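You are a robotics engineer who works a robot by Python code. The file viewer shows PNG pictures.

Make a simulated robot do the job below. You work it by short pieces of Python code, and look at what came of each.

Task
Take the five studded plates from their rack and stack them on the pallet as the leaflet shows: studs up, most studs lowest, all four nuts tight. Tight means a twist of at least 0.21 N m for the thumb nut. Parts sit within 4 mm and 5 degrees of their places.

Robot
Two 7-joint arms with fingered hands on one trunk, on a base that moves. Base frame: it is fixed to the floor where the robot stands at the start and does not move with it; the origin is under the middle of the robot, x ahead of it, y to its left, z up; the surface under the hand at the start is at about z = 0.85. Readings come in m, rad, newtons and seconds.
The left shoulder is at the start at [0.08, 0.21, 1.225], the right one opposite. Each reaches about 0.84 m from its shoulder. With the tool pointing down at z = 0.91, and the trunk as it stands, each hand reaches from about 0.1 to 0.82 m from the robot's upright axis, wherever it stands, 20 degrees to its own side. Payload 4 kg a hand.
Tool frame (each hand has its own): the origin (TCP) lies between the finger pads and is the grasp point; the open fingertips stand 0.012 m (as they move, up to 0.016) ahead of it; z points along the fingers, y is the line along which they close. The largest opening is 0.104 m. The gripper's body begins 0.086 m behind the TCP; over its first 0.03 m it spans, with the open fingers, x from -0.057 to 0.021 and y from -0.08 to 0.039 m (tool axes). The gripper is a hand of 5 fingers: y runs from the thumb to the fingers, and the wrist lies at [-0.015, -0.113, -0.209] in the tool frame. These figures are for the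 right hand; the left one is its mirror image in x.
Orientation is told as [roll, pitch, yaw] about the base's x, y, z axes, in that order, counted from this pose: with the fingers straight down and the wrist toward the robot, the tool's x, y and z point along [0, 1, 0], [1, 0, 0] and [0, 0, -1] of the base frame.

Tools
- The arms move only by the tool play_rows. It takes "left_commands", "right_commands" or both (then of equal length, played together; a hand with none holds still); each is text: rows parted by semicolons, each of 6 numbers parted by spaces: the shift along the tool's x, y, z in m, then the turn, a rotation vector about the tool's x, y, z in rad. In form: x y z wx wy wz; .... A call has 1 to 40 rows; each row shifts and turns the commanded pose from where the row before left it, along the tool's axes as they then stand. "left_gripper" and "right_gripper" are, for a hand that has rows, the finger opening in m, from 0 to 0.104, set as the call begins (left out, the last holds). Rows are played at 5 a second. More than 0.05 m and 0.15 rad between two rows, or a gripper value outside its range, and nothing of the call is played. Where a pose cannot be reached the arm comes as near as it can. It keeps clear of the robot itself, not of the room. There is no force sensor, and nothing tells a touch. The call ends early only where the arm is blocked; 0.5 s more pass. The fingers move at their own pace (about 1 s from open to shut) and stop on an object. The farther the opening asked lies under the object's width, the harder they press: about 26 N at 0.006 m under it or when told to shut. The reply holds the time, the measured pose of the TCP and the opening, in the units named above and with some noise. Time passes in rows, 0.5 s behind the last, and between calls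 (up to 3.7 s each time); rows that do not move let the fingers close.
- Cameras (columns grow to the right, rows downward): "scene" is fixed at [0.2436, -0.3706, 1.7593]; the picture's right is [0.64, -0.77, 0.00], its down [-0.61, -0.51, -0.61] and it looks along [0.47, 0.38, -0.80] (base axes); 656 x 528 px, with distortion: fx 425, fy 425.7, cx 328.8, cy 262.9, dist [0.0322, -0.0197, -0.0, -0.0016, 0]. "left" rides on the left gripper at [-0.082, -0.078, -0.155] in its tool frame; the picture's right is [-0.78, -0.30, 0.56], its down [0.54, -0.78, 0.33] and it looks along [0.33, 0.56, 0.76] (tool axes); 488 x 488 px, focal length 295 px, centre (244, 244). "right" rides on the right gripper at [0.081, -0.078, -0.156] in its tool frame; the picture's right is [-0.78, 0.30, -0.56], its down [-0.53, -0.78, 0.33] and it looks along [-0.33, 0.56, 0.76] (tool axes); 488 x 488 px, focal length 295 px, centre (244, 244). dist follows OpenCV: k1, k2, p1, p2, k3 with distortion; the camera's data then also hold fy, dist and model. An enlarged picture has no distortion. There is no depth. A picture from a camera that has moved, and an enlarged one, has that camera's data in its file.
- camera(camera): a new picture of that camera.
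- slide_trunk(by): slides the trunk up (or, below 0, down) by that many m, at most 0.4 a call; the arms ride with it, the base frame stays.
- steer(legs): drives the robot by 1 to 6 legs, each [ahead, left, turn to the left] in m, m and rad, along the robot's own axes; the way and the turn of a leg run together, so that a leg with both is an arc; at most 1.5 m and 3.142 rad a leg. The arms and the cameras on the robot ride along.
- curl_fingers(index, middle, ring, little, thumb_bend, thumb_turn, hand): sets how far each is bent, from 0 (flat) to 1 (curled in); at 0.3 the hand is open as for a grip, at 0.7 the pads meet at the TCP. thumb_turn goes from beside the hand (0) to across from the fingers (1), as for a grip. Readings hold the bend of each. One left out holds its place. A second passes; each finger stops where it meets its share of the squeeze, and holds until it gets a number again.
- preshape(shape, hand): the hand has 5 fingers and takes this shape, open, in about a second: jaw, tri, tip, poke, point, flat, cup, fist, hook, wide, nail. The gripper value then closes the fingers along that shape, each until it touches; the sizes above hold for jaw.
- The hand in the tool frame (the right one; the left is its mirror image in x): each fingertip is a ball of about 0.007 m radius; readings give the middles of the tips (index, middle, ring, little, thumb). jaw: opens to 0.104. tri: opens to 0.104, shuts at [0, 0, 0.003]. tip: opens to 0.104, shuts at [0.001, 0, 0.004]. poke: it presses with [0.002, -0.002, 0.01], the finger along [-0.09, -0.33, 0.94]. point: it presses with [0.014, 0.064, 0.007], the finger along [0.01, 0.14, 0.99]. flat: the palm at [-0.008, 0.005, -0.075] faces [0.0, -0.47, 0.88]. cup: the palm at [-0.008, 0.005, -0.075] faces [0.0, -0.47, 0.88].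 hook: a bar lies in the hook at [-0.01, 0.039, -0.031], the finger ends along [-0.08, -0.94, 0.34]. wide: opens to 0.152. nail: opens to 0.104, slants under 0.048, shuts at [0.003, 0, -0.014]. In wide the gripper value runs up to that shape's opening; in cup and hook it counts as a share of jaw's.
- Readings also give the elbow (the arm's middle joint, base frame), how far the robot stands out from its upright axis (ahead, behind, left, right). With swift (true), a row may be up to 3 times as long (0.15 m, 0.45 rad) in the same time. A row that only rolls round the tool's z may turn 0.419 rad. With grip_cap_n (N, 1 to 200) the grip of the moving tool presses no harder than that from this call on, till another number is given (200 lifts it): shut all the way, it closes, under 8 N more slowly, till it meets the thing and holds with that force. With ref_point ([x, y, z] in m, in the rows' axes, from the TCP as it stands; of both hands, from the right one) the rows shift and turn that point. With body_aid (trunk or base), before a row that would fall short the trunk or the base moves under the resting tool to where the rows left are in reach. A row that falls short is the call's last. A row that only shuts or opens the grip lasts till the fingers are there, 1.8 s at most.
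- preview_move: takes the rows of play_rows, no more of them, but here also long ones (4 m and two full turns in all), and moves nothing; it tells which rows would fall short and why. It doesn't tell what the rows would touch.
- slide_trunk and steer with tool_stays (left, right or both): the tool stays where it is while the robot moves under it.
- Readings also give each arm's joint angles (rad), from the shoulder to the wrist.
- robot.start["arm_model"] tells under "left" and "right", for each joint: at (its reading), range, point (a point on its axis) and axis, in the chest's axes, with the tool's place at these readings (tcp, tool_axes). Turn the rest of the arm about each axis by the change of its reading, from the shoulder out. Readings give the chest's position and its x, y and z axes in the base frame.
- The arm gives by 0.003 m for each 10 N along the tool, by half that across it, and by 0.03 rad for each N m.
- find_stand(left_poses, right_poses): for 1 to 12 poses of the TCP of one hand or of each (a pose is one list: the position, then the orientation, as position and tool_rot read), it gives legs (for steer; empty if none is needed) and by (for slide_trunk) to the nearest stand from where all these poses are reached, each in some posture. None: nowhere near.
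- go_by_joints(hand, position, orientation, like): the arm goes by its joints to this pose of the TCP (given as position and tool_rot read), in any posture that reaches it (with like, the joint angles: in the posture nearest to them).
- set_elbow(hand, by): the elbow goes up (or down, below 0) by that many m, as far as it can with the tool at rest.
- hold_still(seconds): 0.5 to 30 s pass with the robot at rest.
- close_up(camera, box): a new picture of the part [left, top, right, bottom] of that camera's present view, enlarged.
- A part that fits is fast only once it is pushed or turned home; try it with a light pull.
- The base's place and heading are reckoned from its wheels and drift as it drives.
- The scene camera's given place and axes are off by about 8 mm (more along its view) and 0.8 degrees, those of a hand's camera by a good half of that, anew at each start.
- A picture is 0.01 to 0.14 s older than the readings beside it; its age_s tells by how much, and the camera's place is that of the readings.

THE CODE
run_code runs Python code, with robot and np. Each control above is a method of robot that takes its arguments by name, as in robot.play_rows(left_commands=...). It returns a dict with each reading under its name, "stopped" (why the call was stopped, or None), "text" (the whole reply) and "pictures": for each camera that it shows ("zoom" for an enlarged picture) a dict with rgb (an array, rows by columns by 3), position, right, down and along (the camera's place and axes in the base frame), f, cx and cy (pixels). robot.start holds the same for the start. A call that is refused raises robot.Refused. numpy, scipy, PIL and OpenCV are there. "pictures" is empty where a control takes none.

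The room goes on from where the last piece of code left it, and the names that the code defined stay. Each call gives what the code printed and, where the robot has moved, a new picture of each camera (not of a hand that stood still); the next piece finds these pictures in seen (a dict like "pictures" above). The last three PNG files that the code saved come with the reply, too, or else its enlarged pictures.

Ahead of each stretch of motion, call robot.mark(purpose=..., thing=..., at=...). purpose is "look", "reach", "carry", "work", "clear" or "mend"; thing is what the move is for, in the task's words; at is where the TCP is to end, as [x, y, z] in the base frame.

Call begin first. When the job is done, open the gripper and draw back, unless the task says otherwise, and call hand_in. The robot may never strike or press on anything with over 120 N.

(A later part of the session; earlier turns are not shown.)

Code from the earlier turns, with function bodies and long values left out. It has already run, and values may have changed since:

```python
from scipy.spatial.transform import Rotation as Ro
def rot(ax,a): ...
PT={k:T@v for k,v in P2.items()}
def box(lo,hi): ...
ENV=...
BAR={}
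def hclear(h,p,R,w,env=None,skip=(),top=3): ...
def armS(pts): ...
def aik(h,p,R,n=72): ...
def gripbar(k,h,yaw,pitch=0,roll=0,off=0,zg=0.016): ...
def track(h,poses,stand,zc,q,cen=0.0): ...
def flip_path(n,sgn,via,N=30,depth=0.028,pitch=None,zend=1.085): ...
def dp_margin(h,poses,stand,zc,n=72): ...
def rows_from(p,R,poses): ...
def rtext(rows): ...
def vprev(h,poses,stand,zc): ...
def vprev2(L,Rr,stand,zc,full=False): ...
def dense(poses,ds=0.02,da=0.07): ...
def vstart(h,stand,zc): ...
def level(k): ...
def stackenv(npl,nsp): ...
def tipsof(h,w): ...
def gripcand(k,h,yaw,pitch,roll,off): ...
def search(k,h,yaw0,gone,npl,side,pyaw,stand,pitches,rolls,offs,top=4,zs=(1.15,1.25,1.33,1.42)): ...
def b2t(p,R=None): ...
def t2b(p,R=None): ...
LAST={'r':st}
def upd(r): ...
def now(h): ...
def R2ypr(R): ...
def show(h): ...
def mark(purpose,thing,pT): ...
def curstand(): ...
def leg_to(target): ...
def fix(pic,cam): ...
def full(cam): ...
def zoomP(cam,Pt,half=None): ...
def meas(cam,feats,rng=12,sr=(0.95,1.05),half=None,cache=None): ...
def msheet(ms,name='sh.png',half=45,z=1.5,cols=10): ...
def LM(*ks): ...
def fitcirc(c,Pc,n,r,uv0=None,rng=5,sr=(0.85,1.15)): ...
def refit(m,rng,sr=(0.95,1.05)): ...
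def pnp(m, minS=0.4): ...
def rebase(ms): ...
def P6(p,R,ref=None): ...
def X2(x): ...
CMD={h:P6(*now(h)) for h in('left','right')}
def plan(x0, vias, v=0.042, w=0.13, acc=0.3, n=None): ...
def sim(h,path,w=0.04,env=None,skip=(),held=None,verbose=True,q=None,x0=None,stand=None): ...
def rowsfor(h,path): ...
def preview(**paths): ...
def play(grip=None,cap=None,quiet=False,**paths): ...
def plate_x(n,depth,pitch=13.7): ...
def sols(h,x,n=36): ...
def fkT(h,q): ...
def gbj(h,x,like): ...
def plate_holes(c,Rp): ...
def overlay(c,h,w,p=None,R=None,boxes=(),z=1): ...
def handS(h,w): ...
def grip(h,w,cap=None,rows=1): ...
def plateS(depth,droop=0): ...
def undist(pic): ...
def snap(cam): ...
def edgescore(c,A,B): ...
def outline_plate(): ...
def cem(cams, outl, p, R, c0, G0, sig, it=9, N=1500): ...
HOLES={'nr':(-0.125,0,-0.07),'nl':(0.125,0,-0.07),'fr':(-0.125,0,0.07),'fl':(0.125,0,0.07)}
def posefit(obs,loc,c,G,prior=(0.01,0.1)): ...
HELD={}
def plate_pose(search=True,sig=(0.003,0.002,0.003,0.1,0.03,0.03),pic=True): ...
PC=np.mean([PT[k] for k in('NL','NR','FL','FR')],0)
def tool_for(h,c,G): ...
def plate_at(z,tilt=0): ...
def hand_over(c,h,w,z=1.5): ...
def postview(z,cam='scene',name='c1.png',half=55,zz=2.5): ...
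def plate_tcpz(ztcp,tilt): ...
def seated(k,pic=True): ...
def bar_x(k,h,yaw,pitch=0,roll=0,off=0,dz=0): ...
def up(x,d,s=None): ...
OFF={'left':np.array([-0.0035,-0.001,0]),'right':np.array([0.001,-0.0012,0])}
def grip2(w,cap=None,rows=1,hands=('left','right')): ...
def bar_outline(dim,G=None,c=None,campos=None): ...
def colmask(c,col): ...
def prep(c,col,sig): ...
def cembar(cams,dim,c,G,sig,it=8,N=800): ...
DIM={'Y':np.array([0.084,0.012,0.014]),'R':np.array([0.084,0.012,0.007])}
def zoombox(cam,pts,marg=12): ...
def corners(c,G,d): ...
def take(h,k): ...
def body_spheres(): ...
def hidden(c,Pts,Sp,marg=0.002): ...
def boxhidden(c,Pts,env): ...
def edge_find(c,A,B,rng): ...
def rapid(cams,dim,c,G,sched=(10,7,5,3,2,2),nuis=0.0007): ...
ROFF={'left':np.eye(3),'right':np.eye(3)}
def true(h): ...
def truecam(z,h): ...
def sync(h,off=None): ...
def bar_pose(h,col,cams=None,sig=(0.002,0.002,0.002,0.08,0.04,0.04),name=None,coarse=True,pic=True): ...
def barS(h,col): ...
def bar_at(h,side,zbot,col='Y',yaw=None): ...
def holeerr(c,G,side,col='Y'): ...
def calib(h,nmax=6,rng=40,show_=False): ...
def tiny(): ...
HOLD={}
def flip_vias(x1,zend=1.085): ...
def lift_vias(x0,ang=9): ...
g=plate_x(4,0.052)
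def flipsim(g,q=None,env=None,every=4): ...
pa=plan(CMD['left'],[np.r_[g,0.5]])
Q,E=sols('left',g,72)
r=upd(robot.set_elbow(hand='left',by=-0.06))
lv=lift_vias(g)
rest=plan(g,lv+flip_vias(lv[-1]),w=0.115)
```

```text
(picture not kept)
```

```python
def fetch_plate(n,g,w=0.135):
    ENV.pop(f'P{n}',None)
    sync('left'); lv=lift_vias(CMD['left']); pa=plan(CMD['left'],lv+flip_vias(lv[-1]),w=w,v=0.046)
    for d in(3,20): sim('left',pa[3:],0.002,held=plateS(0.052,d),x0=pa[2],skip=[k for k in ENV if k[:2] in('up','ra')])
    return pa
calib('left'); sync('left'); print(CMD['left']-g)
mark('reach','4-stud plate',g)
r=grip('left',0.0)
pa=fetch_plate(4,g); ok=preview(left=pa); tiny()
```

```text
left off [-3.9  0.4  0.2] [0.01 0.05 0.17] {'Y2a': 0.1, 'R1b': 0.2}
[-0.0019 -0.0007  0.0003  0.0561  0.3257 -0.0431]
left t 69.1 [0.6702 0.5088 1.0336] [ 0.42 13.98 -0.17] w 0.0 q [-0.12, 0.15, 1.02, 1.92, 0.05, -1.64, -0.45] elbow [0.38 0.4  1.12]
   bend [0.7, 0.71, 0.71, 0.71, 0.7, 1.0] tips [[-0.0065, 0.0042, 0.0044], [0.0109, 0.0042, 0.0031], [0.0269, 0.0052, 0.0005], [0.0436, 0.0036, -0.0106], [-0.0007, -0.0075, 0.0031]]
left 34 rows; ikerr 0.0002 margins [0.0, 0.63, 1.37, 0.55, 1.46, 0.0, 0.84] 
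  q [-1.87, -0.02, 0.69, 1.56, -1.2, -1.61, -1.57] elbow [0.36 0.45 1.12] 
   [(0.0252, 'postNR', 'held', 34), (0.0337, 'postNL', 'held', 34), (0.0391, 'P2', 'middle', 1), (0.0568, 'postFR', 'held', 34)]
left 34 rows; ikerr 0.0002 margins [0.0, 0.63, 1.37, 0.55, 1.46, 0.0, 0.84] 
  q [-1.87, -0.02, 0.69, 1.56, -1.2, -1.61, -1.57] elbow [0.36 0.45 1.12] 
   [(0.024, 'postFR', 'held', 34), (0.0305, 'P2', 'held', 1), (0.0324, 'postFL', 'held', 34), (0.0332, 'postNR', 'held', 34)]
preview: every row is in reach
at 69 s; pictures: scene, left, none.png
```

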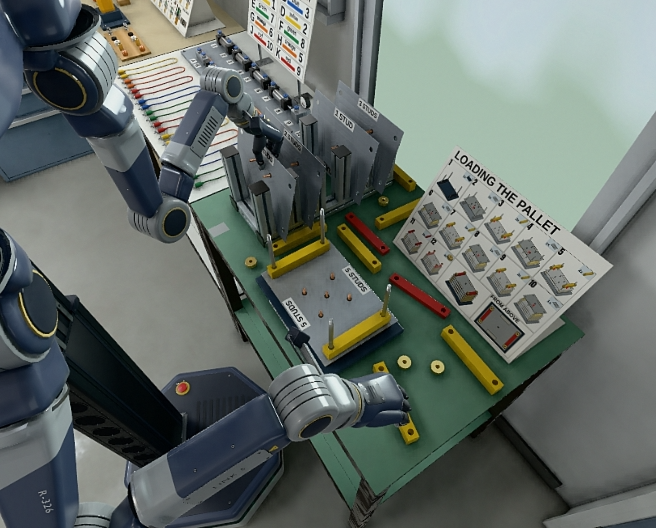

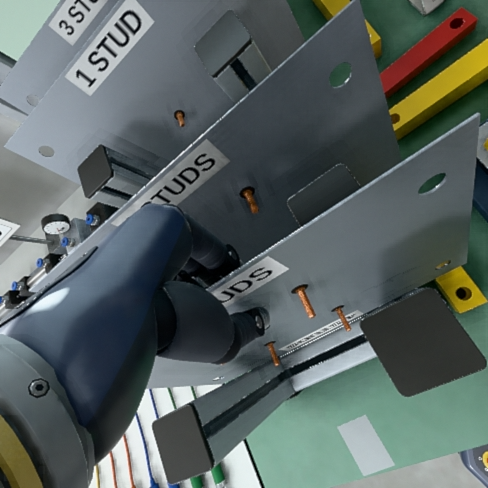

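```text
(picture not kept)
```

```python
def plate_pose(search=True,sig=(0.003,0.003,0.003,0.04,0.03,0.03),pic=True):
    p,R=true('left'); c0,G0=HELD['left']
    if search:
        cams=[snap('scene')]; c0,G0,s=cem(cams,outline_plate(),p,R,c0,G0,sig)
    c,G=p+R@c0,R@G0; Sp=body_spheres()
    f={k:(c+G@np.array(v),G[:,1],0.007) for k,v in HOLES.items()}
    m=meas('scene',f,rng=14)
    obs=[(k,o) for k,o in m.items() if o['s']>0.3]
    c,G,rs=posefit(obs,HOLES,c,G); HELD['left']=(R.T@(c-p),R.T@G)
    print('in hand',(HELD['left'][0]*1000).round(1),np.degrees(Ro.from_matrix(HELD['left'][1]).as_rotvec()).round(2),'res',np.abs(rs).max(1).round(1))
    print('holes-posts mm',{b:((c+G@np.array(HOLES[a])-PT[b])*1000).round(1).tolist() for a,b in(('nr','NL'),('nl','NR'),('fr','FL'),('fl','FR'))})
    if pic: msheet([m],half=50)
    return c,G,m
PLH=(np.array([3.4,10.3,47.3])/1000,Ro.from_rotvec(np.radians([-16.42,-0.39,-2.45])).as_matrix())
mark('carry','4-stud plate',pa[-1]); r=play(left=pa); print(r['left_fingertips'])
HELD['left']=PLH; OFF['left']=np.array([-0.002,0,0]); ROFF['left']=np.eye(3)
c,G,m=plate_pose()
```

```text
["left joints allow a turn about the tool's z of: [1.745, -3.142]"]
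left t 77.8 [0.5857 0.171  1.0846] [179.94 106.55  -1.98] w 0.0 q [-1.83, -0.04, 0.65, 1.58, -1.19, -1.62, -1.56] elbow [0.37 0.45 1.12]
   err mm [ 2.7  1.  -0.4] deg [-0.02 -0.05 -0.06]
[[-0.0067, 0.0057, 0.0037], [0.012, 0.0028, 0.0039], [0.0265, 0.0012, -0.0008], [0.0419, 0.0007, -0.0131], [-0.0014, -0.007, 0.0022]]
in hand [ 0.2 11.7 48.4] [-16.61  -4.46  -6.11] res [0.1 0.1 0.  0.1]
holes-posts mm {'NL': [-4.4, -0.9, 31.1], 'NR': [10.7, 0.7, 51.4], 'FL': [-4.7, 7.6, 30.6], 'FR': [10.4, 9.1, 50.9]}
at 78 s; pictures: scene, left, sh.png
```

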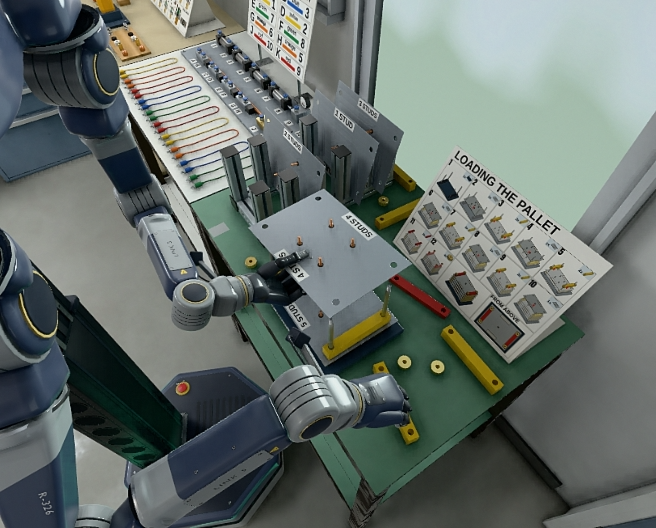

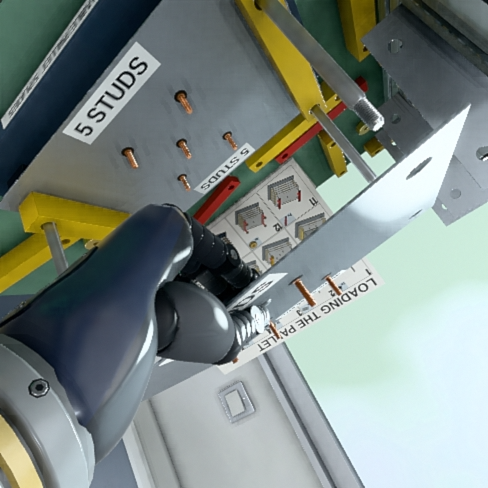

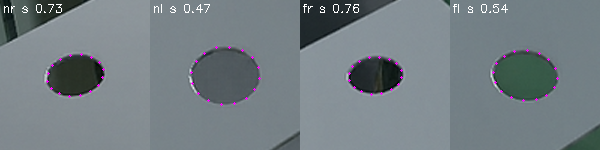

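```python
sync('left'); x=plate_at(1.056); print(x)
pa=plan(CMD['left'],[np.r_[x,0.4]])
if preview(left=list(pa)+[plate_tcpz(0.96,7)]):
    mark('carry','4-stud plate',x); r=play(left=pa); print(r['left_fingertips'])
    c,G,m=plate_pose(search=False)
```

```text
[   0.5808    0.1701    1.0536 -183.5348  106.4285   -6.6606]
preview: every row is in reach
["left joints allow a turn about the tool's z of: [1.571, -2.967]"]
left t 79.1 [0.5816 0.1709 1.0539] [176.57 106.79  -6.69] w 0.0 q [-1.83, -0.08, 0.61, 1.49, -1.17, -1.59, -1.54] elbow [0.37 0.46 1.12]
   err mm [0.9 0.8 0.3] deg [ 0.   -0.36  0.07]
[[-0.0052, 0.0055, 0.0034], [0.012, 0.0028, 0.0039], [0.0265, 0.0012, -0.0008], [0.0419, 0.0007, -0.0131], [-0.0006, -0.0075, 0.0018]]
in hand [ 2.1 13.  49. ] [-17.1   -3.86  -6.76] res [0.1 0.1 0.1 0.1]
holes-posts mm {'NL': [1.1, -0.4, 8.4], 'NR': [-1.5, -0.1, 10.6], 'FL': [1.0, -1.8, 7.8], 'FR': [-1.6, -1.6, 10.1]}
at 79 s; pictures: scene, left, sh.png
```

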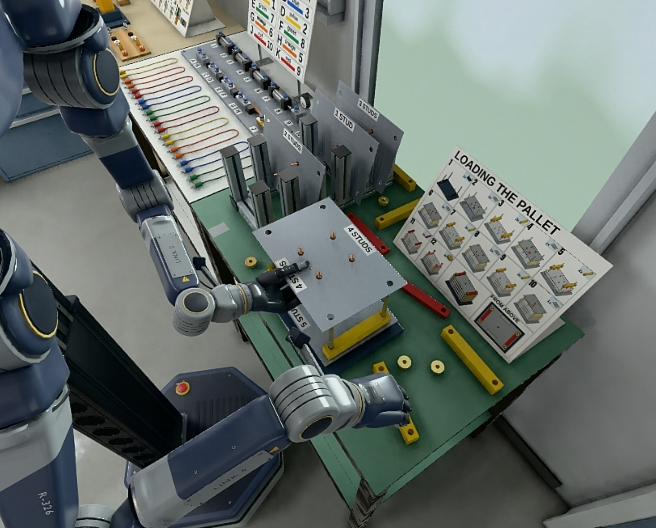

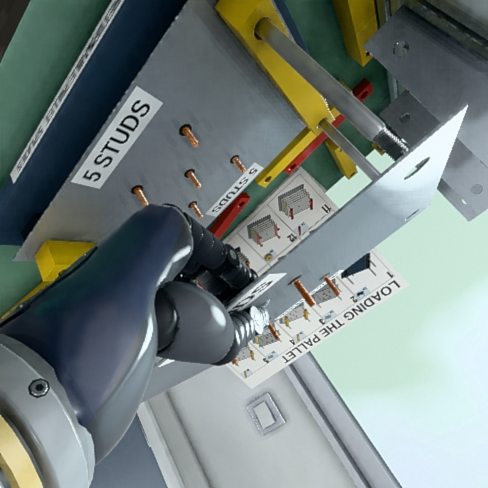

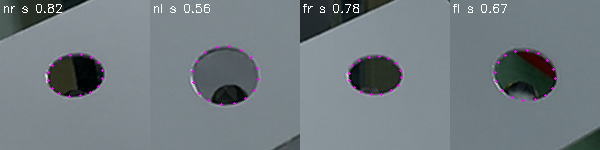

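```python
STUDS={5:[(1,1),(1,-1),(-1,1),(-1,-1),(0,0)],4:[(1,1),(1,-1),(-1,1),(-1,-1)],3:[(1,1),(-1,-1),(1,-1),(-1,1),(0,0)],2:[(1,1),(-1,-1),(1,-1),(-1,1)],1:[(0,0)]}
def setstack(npl,nsp):
    for k in [k for k in ENV if k[:2] in('pl','sp','st')]: ENV.pop(k)
    e=stackenv(npl,nsp); e.pop('studs',None); ENV.update(e)
    for i,(a,b) in enumerate(STUDS[6-npl]):
        u,v=PC[0]+a*0.036,PC[1]+b*0.036; ENV[f'st{i}']=box((u-.003,v-.003,level(npl-1)),(u+.003,v+.003,level(npl-1)+0.022))
setstack(1,1)
sync('left'); x=plate_at(1.028); x1=plate_at(1.051)
pa=plan(CMD['left'],[np.r_[x1,0.2],np.r_[x,0.25]])
mark('carry','4-stud plate',x); r=play(left=pa)
postview(1.031)
```

```text
["left joints allow a turn about the tool's z of: [1.396, -2.618]"]
left t 80.3 [0.5829 0.1704 1.0248] [176.99 106.84  -7.17] w 0.0 q [-1.82, -0.05, 0.61, 1.38, -1.19, -1.55, -1.46] elbow [0.37 0.46 1.12]
   err mm [ 3.1 -1.  -1.6] deg [-0.05  0.11 -0.18]
at 80 s; pictures: scene, left, c1.png
```

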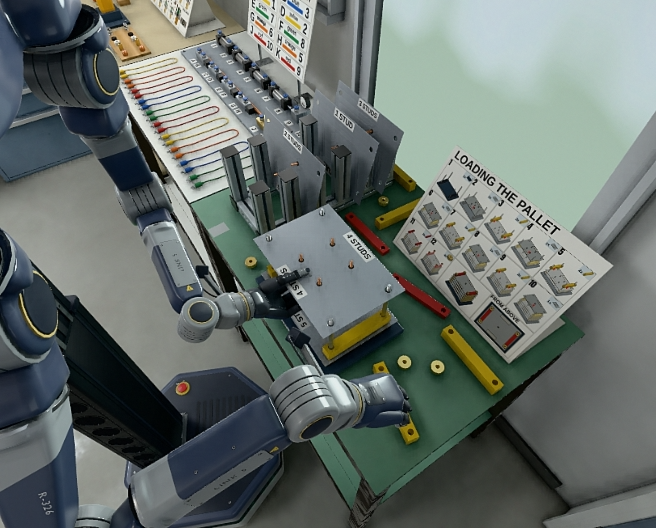

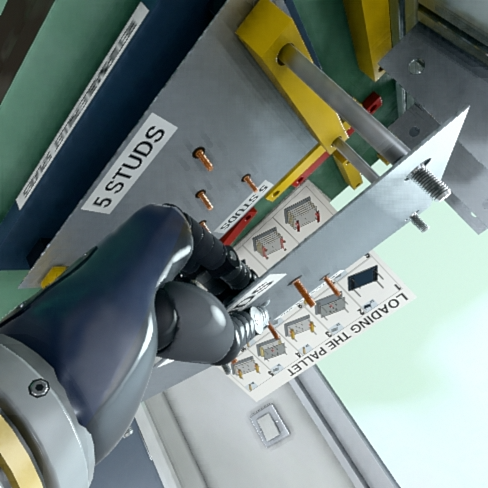

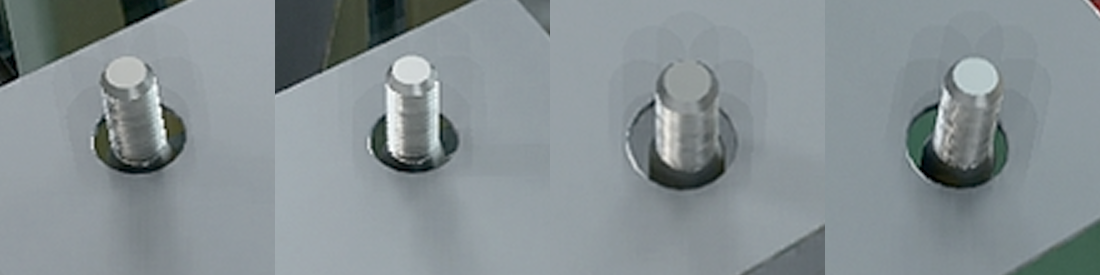

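```python
def seat_plan(k):
    seat=level(k); sync('left')
    xb=plate_tcpz(seat+0.0305,7); cl=hclear('left',*X2(xb),0.002,top=1)[0]; xb[2]+=max(0,0.003-cl[0])
    xa=plate_tcpz(min(xb[2]+0.03,(xb[2]+CMD['left'][2])/2),2)
    pa=plan(CMD['left'],[np.r_[xa,0.45],np.r_[xb,0.25]])
    xc=xb.copy(); xc[2]-=0.001; xc[4]=89; xc[5]*=0.4
    xd=xc+[-0.004,0,0,0,0,0]; xd[2]=seat+0.0365; xd[5]=0; xe=xd+[-0.09,0,0,0,0,0]
    pb=plan(xb,[np.r_[xc,0.5]]); pc=plan(xc,[np.r_[xd,0.15],np.r_[xd+[-0.05,0,0,0,0,0],0.35],np.r_[xe,0.6]])
    print(xb,cl,hclear('left',*X2(xc),0.022),hclear('left',*X2(xd),0.078))
    return pa,pb,pc
pa,pb,pc=seat_plan(1)
if preview(left=list(pa)+list(pb)+list(pc)):
    mark('carry','4-stud plate',pa[-1]); r=play(left=pa)
    c,G,m=plate_pose(search=False)
```

```text
[   0.58      0.1714    0.9587 -183.6752   99.9084   -6.8281] (0.0017, 'pl0', 'middle') [(0.0048, 'pl0', 'middle'), (0.0186, 'st3', 'ring'), (0.0229, 'st2', 'index')] [(0.0032, 'pl0', 'middle'), (0.0135, 'st3', 'ring'), (0.0183, 'st2', 'index')]
preview: every row is in reach
["left joints allow a turn about the tool's z of: [1.222, -2.269]"]
left t 82.0 [0.5822 0.1716 0.9598] [176.4   99.79  -6.8 ] w 0.0 q [-1.77, -0.02, 0.61, 1.23, -1.11, -1.43, -1.37] elbow [0.36 0.45 1.12]
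   err mm [2.2 0.2 1.1] deg [-0.02  0.11  0.09]
in hand [ 1.4 11.3 48.2] [-17.4   -3.79  -5.67] res [0.3 0.4 0.3 0.4]
holes-posts mm {'NL': [-0.4, 0.4, -78.1], 'NR': [-0.1, 0.8, -82.8], 'FL': [-1.6, 1.0, -96.1], 'FR': [-1.3, 1.2, -100.8]}
at 82 s; pictures: scene, left, sh.png
```

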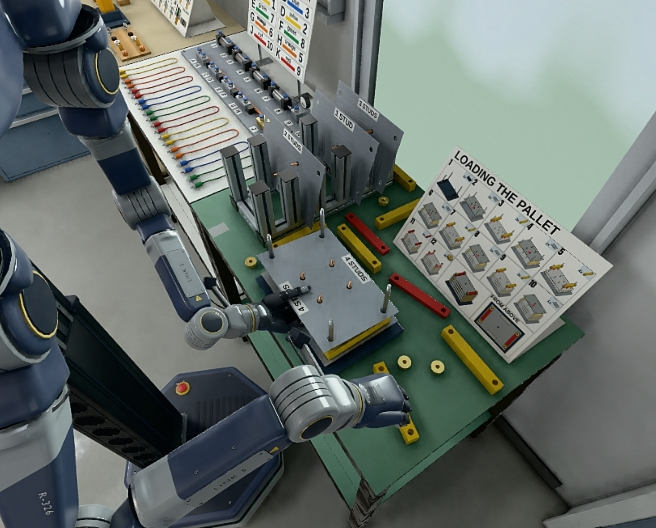

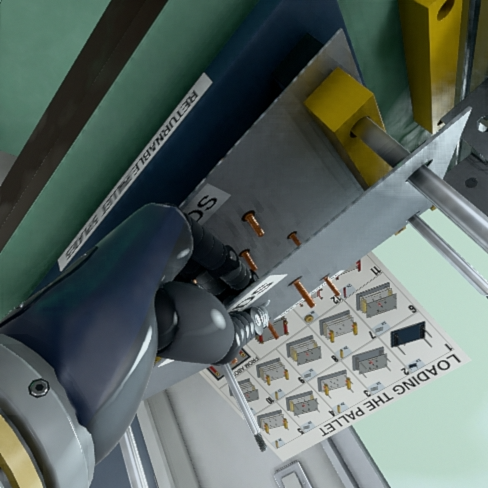

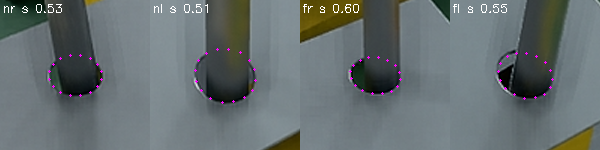

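```python
def release_plate(k,name,dz=-0.002):
    seat=level(k); sync('left'); xc=CMD['left'].copy(); xc[2]+=dz; xc[4]=89; xc[5]*=0.4
    xd=xc+[-0.004,0,0,0,0,0]; xd[2]=seat+0.0365; xd[5]=0; xe=xd+[-0.09,0,0,0,0,0]
    mark('carry',name,xc); play(left=plan(CMD['left'],[np.r_[xc,0.5]]),grip={'left':0.016},quiet=True)
    mark('clear',name,xe); return play(left=plan(xc,[np.r_[xd,0.15],np.r_[xd+[-0.05,0,0,0,0,0],0.35],np.r_[xe,0.6]]),grip={'left':0.078})
r=release_plate(1,'4-stud plate',-0.003)
seated(1)
```

```text
["left joints allow a turn about the tool's z of: [1.571, -2.793]"]
["left joints allow a turn about the tool's z of: [1.396, -2.618]"]
left t 85.7 [0.4875 0.1717 0.9632] [176.39  88.93  -0.12] w 0.0772 q [-1.59, -0.03, 0.15, 1.4, -0.87, -1.64, -1.26] elbow [0.37 0.46 1.12]
   err mm [ 1.3  0.1 -0.2] deg [ 0.12  0.06 -0.01]
plate [1.3 1.3 1.4] [ 0.03 -0.   -0.01] [0.1 0.1 0.1 0.1]
at 86 s; pictures: scene, left, c1.png
```

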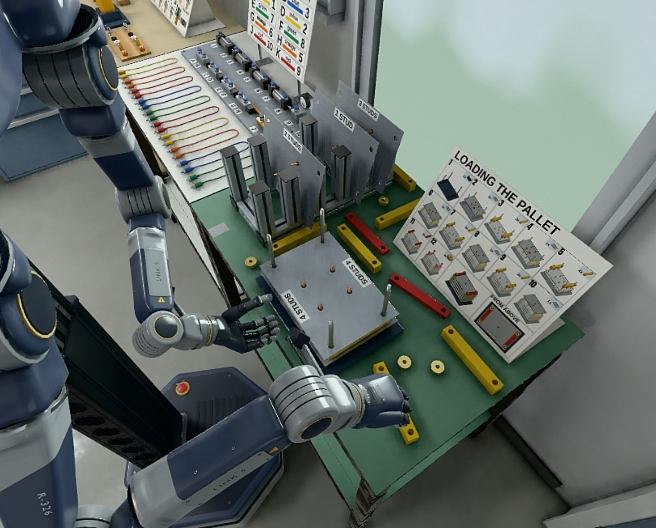

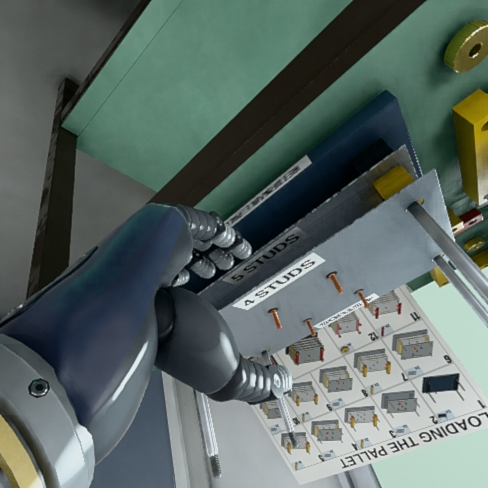

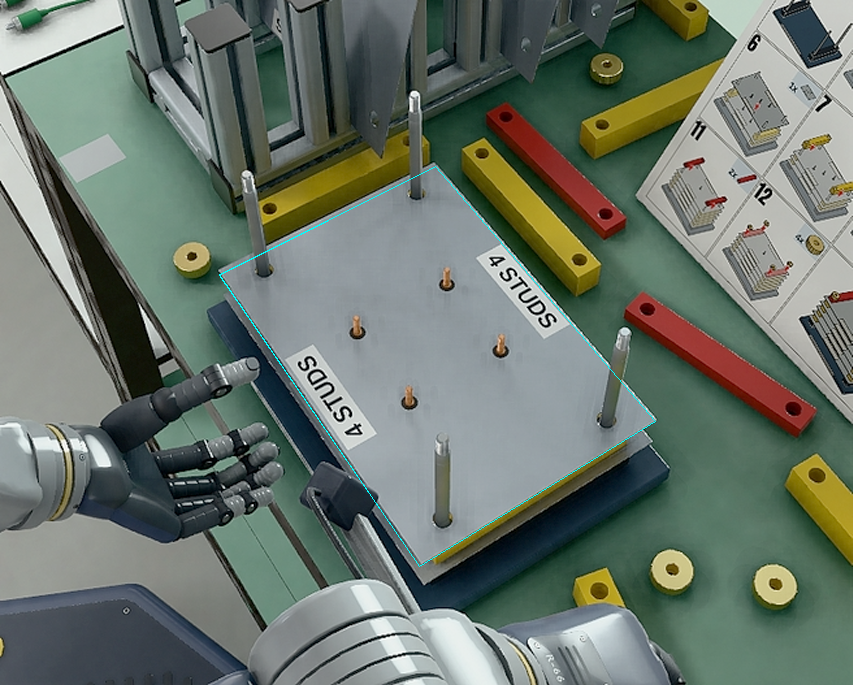

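```python
TP=0.002; setstack(2,1)
def stackenv2(npl,nsp): return stackenv(npl,nsp)
search('Y3','left',0.7,[],2,'L',-90,curstand()[0],(0,5,10,15),(0,5,10,15),(-0.025,-0.018,-0.01,0),zs=(1.42,),top=6)
search('Y7','right',-12.8,[],2,'R',90,curstand()[0],(0,),(0,),(0.005,0.008,0.012),zs=(1.42,),top=3)
print(np.degrees(np.arctan2(BAR['Y3'][1][1,0],BAR['Y3'][1][0,0])),np.degrees(np.arctan2(BAR['Y7'][1][1,0],BAR['Y7'][1][0,0]))); tiny()
```

```text
Y3 left 0.7 (0, 15, -0.01, (0.0066, 'R1', 'middle'), (0.0086, 'postNL', 'palm'), np.int64(3)) ik 0.43 1.42
Y3 left 0.7 (0, 15, 0, (0.0063, 'R1', 'index'), (0.0185, 'postNL', 'palm'), np.int64(3)) ik 0.34 1.42
Y3 left 0.7 (0, 10, -0.018, (0.0064, 'R1', 'middle'), (0.0085, 'postNL', 'palm'), np.int64(3)) ik 0.35 1.42
Y3 left 0.7 (5, 15, -0.01, (0.0052, 'R1', 'middle'), (0.0076, 'postNL', 'palm'), np.int64(3)) ik 0.48 1.42
Y3 left 0.7 (5, 15, 0, (0.0049, 'R1', 'middle'), (0.0176, 'postNL', 'palm'), np.int64(3)) ik 0.39 1.42
Y3 left 0.7 (0, 10, -0.01, (0.0042, 'postFL', 'wrist'), (0.0165, 'postNL', 'palm'), np.int64(3)) ik 0.28 1.42
Y7 right -12.8 (0, 0, 0.005, (0.0216, 'postNR', 'cam'), (0.0135, 'postFR', 'palm'), np.int64(3)) ik 1.03 1.42
Y7 right -12.8 (0, 0, 0.008, (0.0186, 'postNR', 'cam'), (0.0165, 'postFR', 'palm'), np.int64(3)) ik 1.03 1.42
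Y7 right -12.8 (0, 0, 0.012, (0.0147, 'postNR', 'cam'), (0.0205, 'postFR', 'palm'), np.int64(3)) ik 1.01 1.42
90.64050548713813 77.22290858646188
at 86 s; pictures: none.png
```

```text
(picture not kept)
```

```python
OFF['left']=np.array([-0.002,0,0]); sync('left'); sync('right')
gL=bar_x('Y3','left',0.64,2,15,-0.004); gR=bar_x('Y7','right',-12.8,0,0,0.008); print(gL,gripcand('Y3','left',0.64,2,15,-0.004)[2],gR)
paL=plan(CMD['left'],[[0.51,0.17,1.05,-160,55,0],[0.63,0.17,1.09,-95,15,3],[0.77,0.235,1.03,-20,3,12],up(gL,0.07),up(gL,0.028,0.4)])
paR=plan(CMD['right'],[[0.60,-0.11,0.97,-12.8,0,0],up(gR,0.028,0.4)],n=len(paL))
sim('left',list(paL)+[gL],0.04,skip=('Y3','table')); sim('right',list(paR)+[gR],0.04,skip=('Y7','table'))
hL=[0.626,0.2917,1.075,-94,2,15]; hR=[0.618,0.044,1.075,95,0,0]
preview(left=paL,right=paR)
preview(left=list(paL[::-1][::2][::-1])+[gL,up(gL,0.2),hL,up(hL,-0.13)],right=list(paR[::-1][::2][::-1])+[gR,up(gR,0.2),hR,up(hR,-0.13)]); tiny()
```

```text
[ 0.7972  0.2619  0.8683  0.64    2.     15.    ] [0.0128 0.0172 0.0253 0.0427 0.0168] [  0.6229  -0.1026   0.8678 -12.8      0.       0.    ]
left 36 rows; ikerr 0.0002 margins [0.28, 1.14, 1.0, 0.81, 1.5, 0.0, 1.22] 
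  q [-0.74, 0.72, 1.5, 0.9, -1.36, -0.6, 0.43] elbow [0.42 0.24 1.2 ] 
   [(0.0067, 'R1', 'middle', 36), (0.0135, 'pallet', 'thumb', 36), (0.0146, 'postFL', 'wrist', 36), (0.0152, 'pl1', 'thumb', 36)]
right 36 rows; ikerr 0.0002 margins [0.46, 1.54, 0.95, 0.74, 2.29, 0.9, 2.65] 
  q [0.74, 0.55, -1.41, 1.06, 0.35, -0.6, 0.36] elbow [ 0.22 -0.1   1.16] 
   [(0.0186, 'postNR', 'cam', 36), (0.0351, 'N3', 'index', 36), (0.0664, 'N4', 'middle', 36), (0.0868, 'pl1', 'cam', 36)]
preview: every row is in reach
preview: every row is in reach
at 86 s; pictures: scene, none.png
```

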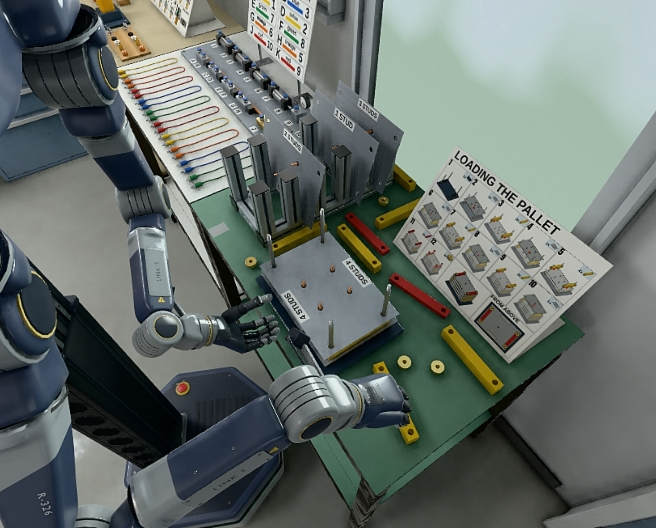

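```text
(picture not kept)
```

```python
gL[2]-=0.0025
mark('reach','yellow spacers',gL); r=play(left=paL,right=paR,grip={'left':0.040,'right':0.040})
calib('left'); calib('right'); tiny()
```

```text
["left joints allow a turn about the tool's z of: [0.0, -1.047]", "right joints allow a turn about the tool's z of: [1.92, -1.571]"]
left t 93.7 [0.7995 0.2616 0.8976] [ 0.34  1.9  15.12] w 0.0406 q [-0.8, 0.76, 1.56, 1.04, -1.27, -0.64, 0.27] elbow [0.4  0.23 1.2 ]
   err mm [ 2.3 -0.4  1.3] deg [ 0.12 -0.1  -0.33]
right t 93.7 [ 0.6255 -0.1021  0.8971] [-12.63   0.11   0.  ] w 0.0395 q [0.78, 0.56, -1.42, 1.18, 0.35, -0.7, 0.36] elbow [ 0.22 -0.1   1.17]
   err mm [2.6 0.5 1.3] deg [0.03 0.11 0.17]
left off [0.4 0.3 0.2] [0.05 0.06 0.15] {'R2a': 0.6, 'Y3b': 0.3, 'R1b': 0.7, 'Y2b': 0.9, 'Y4b': 0.3, 'Y5b': 0.4}
right off [0.8 0.7 0.9] [0.22 0.07 0.26] {'Y7a': 1.1, 'N3': 1.6, 'N4': 1.1, 'Y6a': 0.3, 'R2b': 1.0, 'Y6b': 0.2}
at 94 s; pictures: scene, right, left, none.png
```

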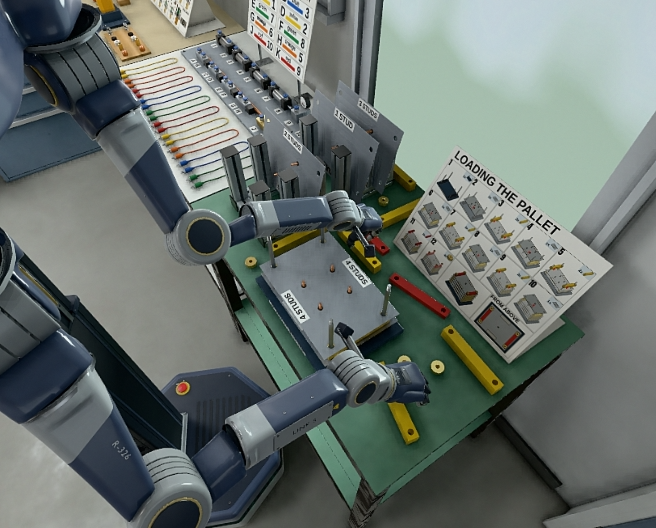

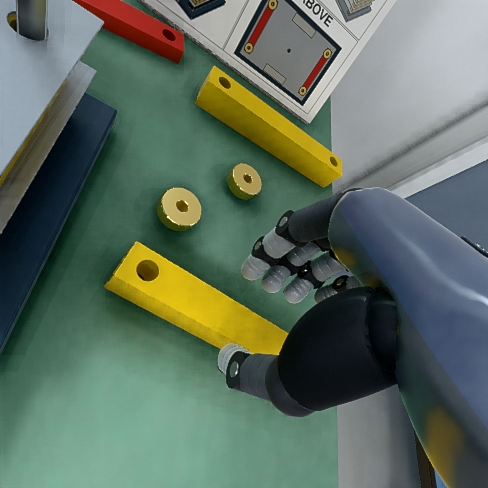

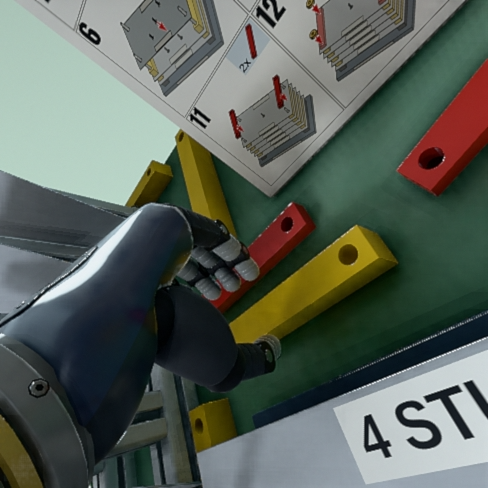

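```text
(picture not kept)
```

```python
def down_grip(targets,names,w=0.0):
    ps={}
    for h,g_ in targets.items(): sync(h); ps[h]=plan(CMD[h],[np.r_[g_,0.35]])
    mark('reach',names,list(targets.values())[0]); play(quiet=True,**ps)
    return grip2(w,hands=tuple(targets))
def expect(h,k,yaw):
    take(h,k); c0,G0=HELD[h]; M=rot([0,0,1],np.radians(yaw)); HELD[h]=(M@c0+[0,-0.003,0.001],M@G0); HOLD[h]=list(DIM[k[0]])
r=down_grip({'left':gL,'right':gR},'yellow spacers')
expect('left','Y3',-4); expect('right','Y7',5.5)
sync('left'); sync('right')
hL=bar_at('left','L',1.058); hR=bar_at('right','R',1.058); print(hL,hR)
x=CMD['left']; paL=plan(x,[up(x,0.025,0.5),[0.80,0.255,1.0,-10,2,15],[0.77,0.26,1.085,-45,2,15],[0.68,0.285,1.09,-85,2,15],np.r_[hL,0.7]])
x=CMD['right']; paR=plan(x,[up(x,0.025,0.5),[0.625,-0.11,1.0,10,0,0],[0.62,-0.06,1.085,60,0,0],np.r_[hR,0.7]],n=len(paL))
sim('left',paL,0.02,held=barS('left','Y'),skip=('table',)); sim('right',paR,0.02,held=barS('right','Y'),skip=('table',))
dL=bar_at('left','L',level(1)+TP); dR=bar_at('right','R',level(1)+TP)
print(hclear('left',*X2(dL),0.04),hclear('right',*X2(dR),0.04))
ok=preview(left=list(paL)+[dL],right=list(paR)+[dR]); tiny()
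```

```text
["left joints allow a turn about the tool's z of: [0.0, -0.873]", "right joints allow a turn about the tool's z of: [1.745, -0.349]"]
left t 96.9 [0.7971 0.2624 0.8664] [ 0.69  1.9  14.77] w 0.0156 q [-0.75, 0.71, 1.52, 0.92, -1.33, -0.59, 0.4] elbow [0.41 0.24 1.19]
   tips [[-0.0064, 0.0152, 0.0045], [0.0107, 0.0143, 0.0041], [0.0269, 0.0126, -0.0001], [0.042, 0.0116, -0.0113], [-0.0021, -0.0184, 0.0023]]
right t 96.9 [ 0.6205 -0.103   0.8661] [-13.09   0.06   0.06] w 0.0161 q [0.74, 0.53, -1.4, 1.08, 0.33, -0.61, 0.36] elbow [ 0.22 -0.09  1.16]
   tips [[0.0041, 0.0163, 0.0036], [-0.0111, 0.0143, 0.0026], [-0.0278, 0.0125, 0.0008], [-0.0438, 0.0112, -0.0119], [0.0024, -0.017, 0.0034]]
[  0.6267   0.2883   1.076  -94.0772   2.9443  14.6056] [ 0.6221  0.0429  1.0765 95.189   0.0515  0.0625]
left 19 rows; ikerr 0.0002 margins [0.79, 1.29, 0.9, 0.51, 1.52, 0.07, 1.15] 
  q [-1.08, 0.51, 1.66, 2.06, 0.14, -1.93, -1.85] elbow [0.35 0.28 1.16] 
   [(0.0124, 'postFL', 'held', 19), (0.0125, 'postNL', 'held', 19), (0.0161, 'R1', 'index', 1), (0.0186, 'pl1', 'thumb', 2)]
right 21 rows; ikerr 0.0002 margins [0.99, 1.04, 1.1, 1.0, 1.15, 0.54, 1.51] 
  q [0.34, 1.12, -1.33, 1.04, 1.71, -1.47, -1.49] elbow [ 0.36 -0.15  1.29] 
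   [(0.0123, 'postFR', 'held', 21), (0.0124, 'postNR', 'held', 21), (0.0252, 'N3', 'held', 1), (0.0348, 'pallet', 'held', 1)]
[(0.0043, 'pl1', 'index'), (0.0143, 'sp0L', 'thumb'), (0.0153, 'postNL', 'palm')] [(0.007, 'pl1', 'middle'), (0.0147, 'sp0R', 'thumb'), (0.0174, 'postFR', 'palm')]
preview: every row is in reach
at 97 s; pictures: scene, right, left, none.png
```

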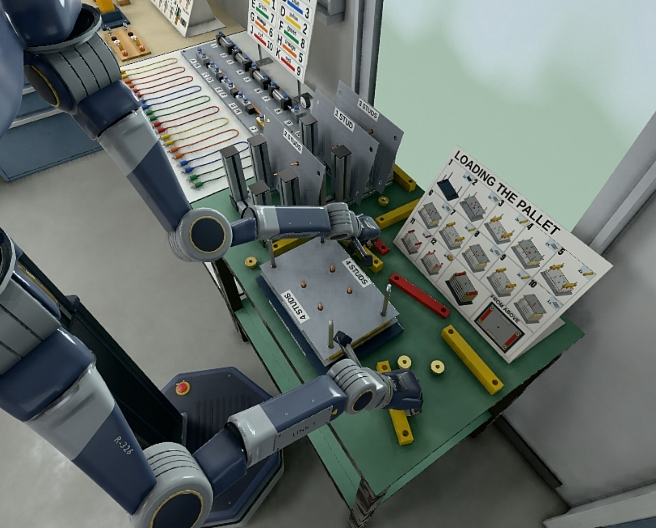

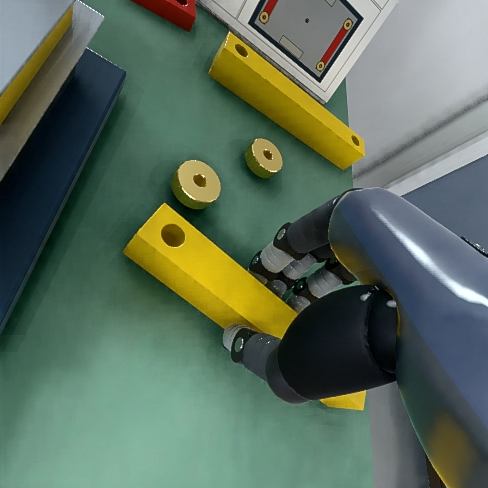

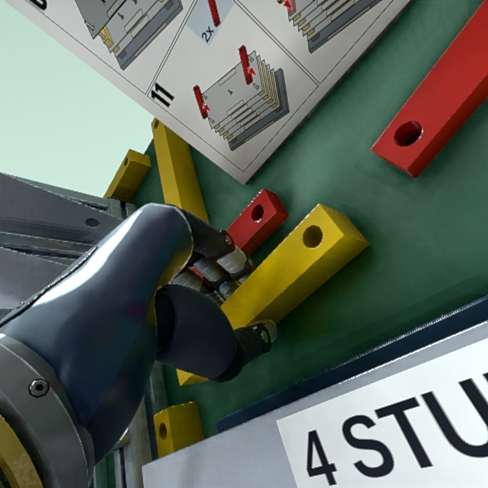

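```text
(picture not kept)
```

```python
mark('carry','yellow spacers',hL); r=play(left=paL,right=paR)
def measure_bars(spec,coarse=True,pic=True,cal=True):
    if cal:
        for h in('left','right'):
            if h in spec or len(spec)==1: calib(h)
    out={}
    for h,(side,col,cams) in spec.items():
        c,G=bar_pose(h,col,cams=cams,coarse=coarse,pic=pic); holeerr(c,G,side,col); out[h]=(c,G)
    if not pic: tiny()
    return out
SP={'left':('L','Y',('left','scene','right')),'right':('R','Y',('right','scene','left'))}
o=measure_bars(SP)
```

```text
["left joints allow a turn about the tool's z of: [0.175, -1.745]", "right joints allow a turn about the tool's z of: [2.967, -1.571]"]
left t 102.3 [0.625  0.2882 1.0738] [-94.3    2.84  14.54] w 0.0149 q [-1.09, 0.51, 1.69, 2.08, 0.14, -1.94, -1.86] elbow [0.34 0.28 1.16]
   err mm [-1.8 -0.1 -2.2] deg [-0.09  0.08 -0.25]
right t 102.3 [0.6217 0.0445 1.0746] [94.57  0.57 -0.17] w 0.0151 q [0.34, 1.12, -1.34, 1.07, 1.7, -1.45, -1.46] elbow [ 0.35 -0.15  1.29]
   err mm [-0.4  1.6 -1.9] deg [-0.5  -0.28 -0.62]
left off [-2.6 -3.6  0.9] [ 0.06 -0.07  0.19] {'Y2a': 0.6, 'R1a': 1.3, 'Y4a': 0.2, 'Y4b': 0.9}
right off [-0.6 -2.1 -0.9] [-0.07  0.03  0.15] {'N3': 0.6, 'R2b': 1.1, 'Y2a': 0.5}
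left bar [0.6276 0.2908 1.0711] ypr [ 0.3  -0.23  1.58] in hand [ 3.7 -6.2  5. ] [ -0.75 -14.53  -3.83] {'n': [81, 123, 101], 'med': 0.28, 'out': 20, 'sd': [0.15, 0.29, 0.33, 0.27, 0.06, 0.07]} ex [[0.4, -1.0, -0.1], [-0.0, 0.0, 0.0], [-0.2, -0.2, -0.2]]
L hole bottoms - post tips mm [-2.7 -0.9 10.8] [-2.8 -0.2 11.2]
right bar [0.6296 0.0425 1.0709] ypr [-178.89   -0.07    0.27] in hand [-8.5 -0.5  2.8] [-0.37  0.23  3.61] {'n': [69, 55, 125], 'med': 0.28, 'out': 35, 'sd': [0.18, 0.29, 0.51, 0.29, 0.06, 0.11]} ex [[0.1, 0.2, -0.5], [-0.0, 0.0, 0.0], [0.2, -0.8, 0.4]]
R hole bottoms - post tips mm [-0.7 -0.3 10.8] [-0.8  2.3 10.6]
at 102 s; pictures: scene, right, left, bleft.png, bright.png
```

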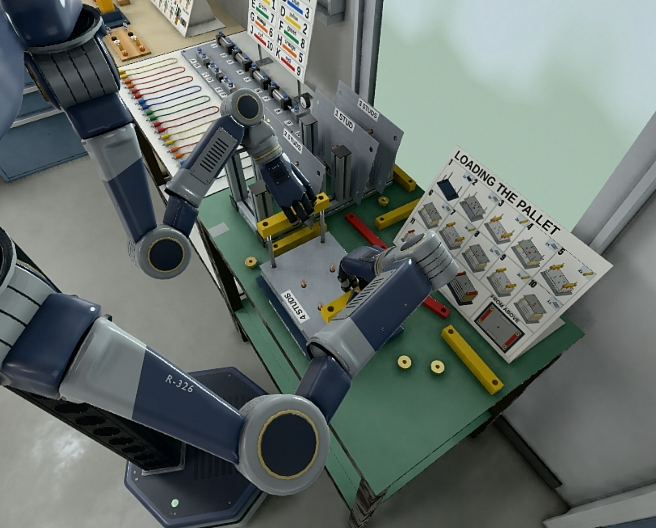

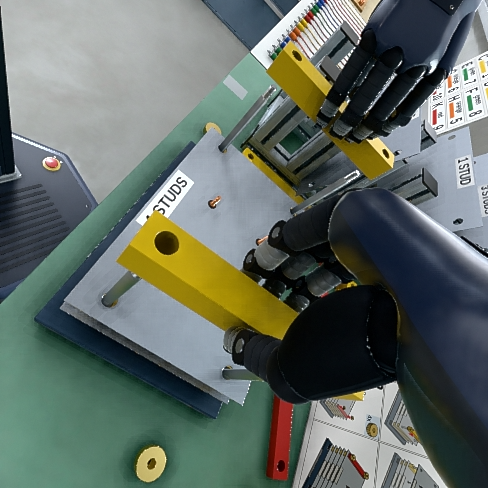

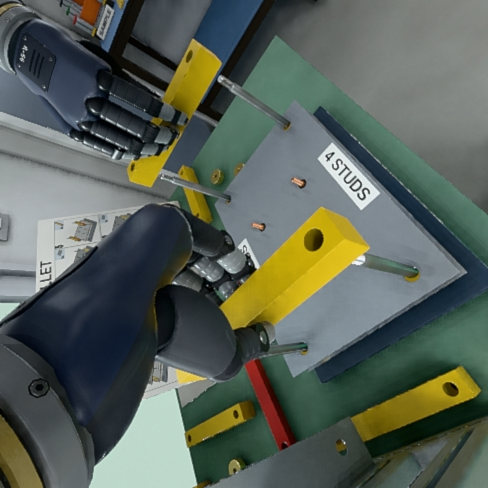

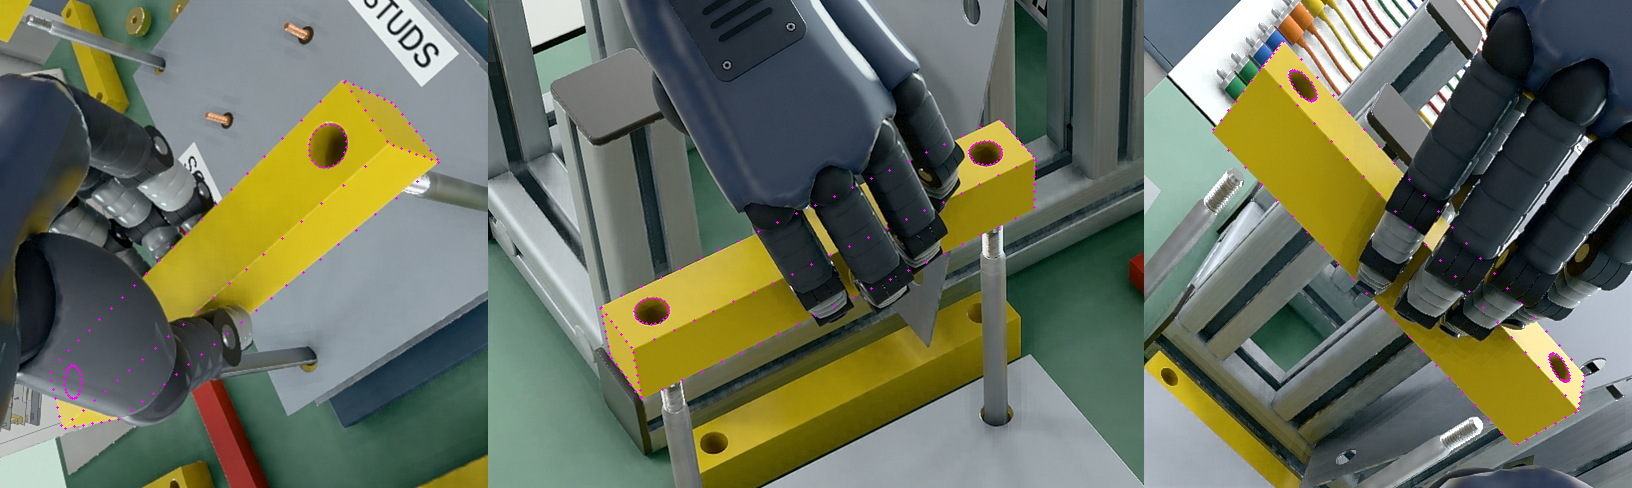

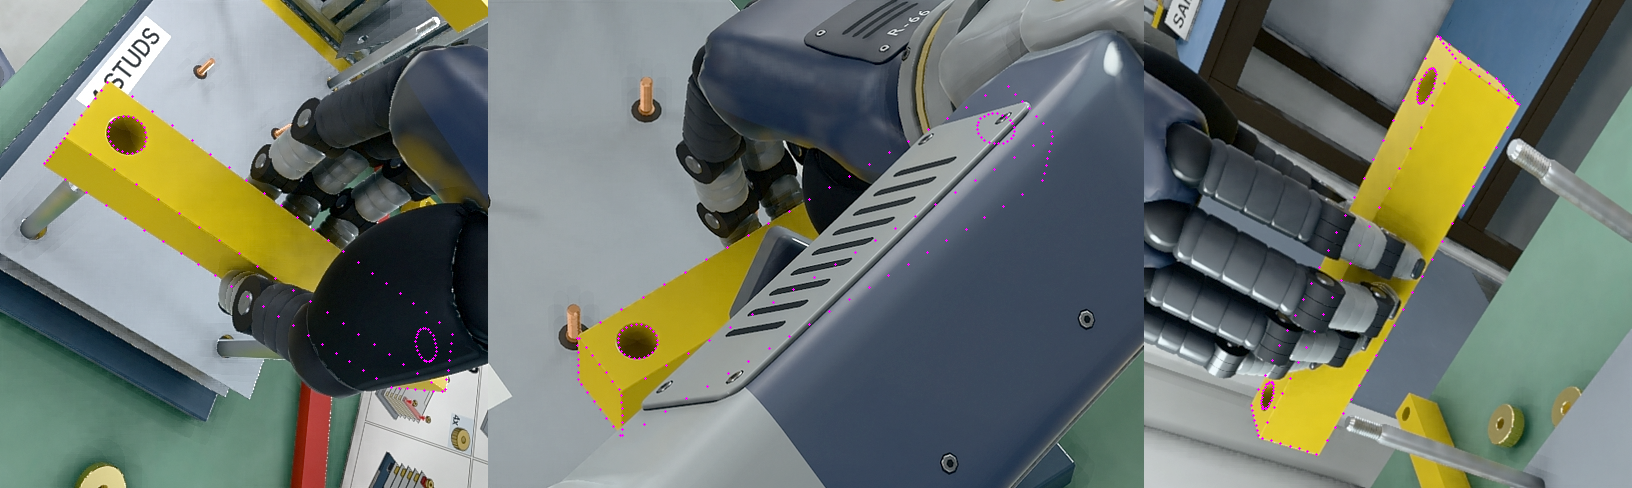

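```python
def insert(spec,z1=1.0495,z2=1.012,name='yellow spacers',yaws={}):
    ps={}
    for h,(side,col,cams) in spec.items():
        sync(h); ps[h]=plan(CMD[h],[np.r_[bar_at(h,side,z1,col,yaws.get(h)),0.15],np.r_[bar_at(h,side,z1-0.007,col,yaws.get(h)),0.12],np.r_[bar_at(h,side,z2,col,yaws.get(h)),0.2]])
    mark('carry',name,list(ps.values())[0][-1]); return play(quiet=True,**ps)
r=insert(SP)
o=measure_bars(SP,coarse=False,pic=False,cal=False)
```

```text
["left joints allow a turn about the tool's z of: [0.349, -6.283]", "right joints allow a turn about the tool's z of: [3.142, -1.571]"]
left bar [0.6303 0.2908 1.0269] ypr [ 0.38  0.21 -0.08] in hand [ 3.3 -4.8  3.7] [ -0.88 -14.81  -3.81] {'n': [70, 103, 109], 'med': 0.27, 'out': 12, 'sd': [0.15, 0.29, 0.35, 0.24, 0.06, 0.08]} ex [[-0.4, -2.1, -0.0], [0.0, 0.0, 0.0], [-0.4, 0.1, -1.5]]
L hole bottoms - post tips mm [ -0.1  -1.4 -32.9] [ -0.2  -0.5 -33.5]
right bar [0.6303 0.0403 1.0284] ypr [-179.83   -0.1     0.81] in hand [-6.9 -0.9  0.1] [ 0.28 -0.07  3.69] {'n': [61, 43, 101], 'med': 0.26, 'out': 33, 'sd': [0.19, 0.3, 0.53, 0.35, 0.07, 0.12]} ex [[0.3, -0.5, -1.1], [-0.0, 0.0, 0.0], [-0.2, -0.8, 0.6]]
R hole bottoms - post tips mm [ -0.1  -1.5 -31.6] [ -0.1  -1.1 -31.9]
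at 104 s; pictures: scene, right, left, none.png
```

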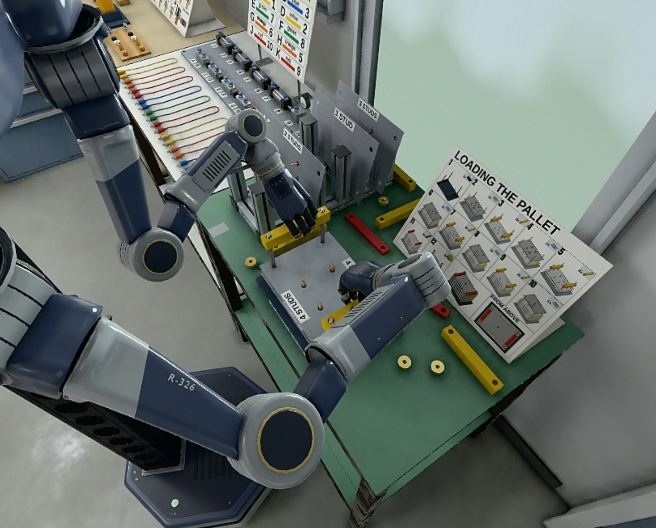

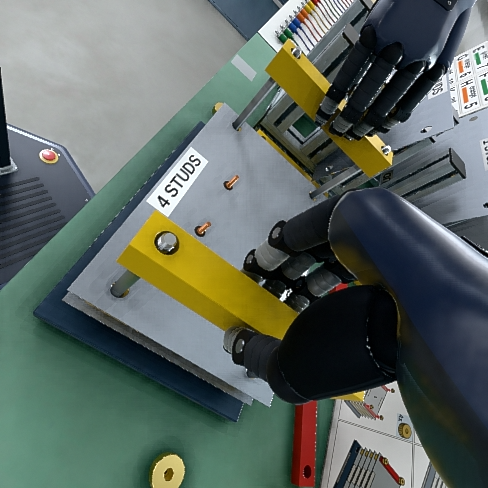

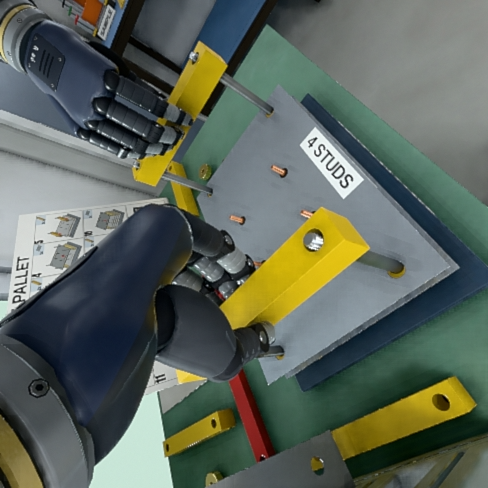

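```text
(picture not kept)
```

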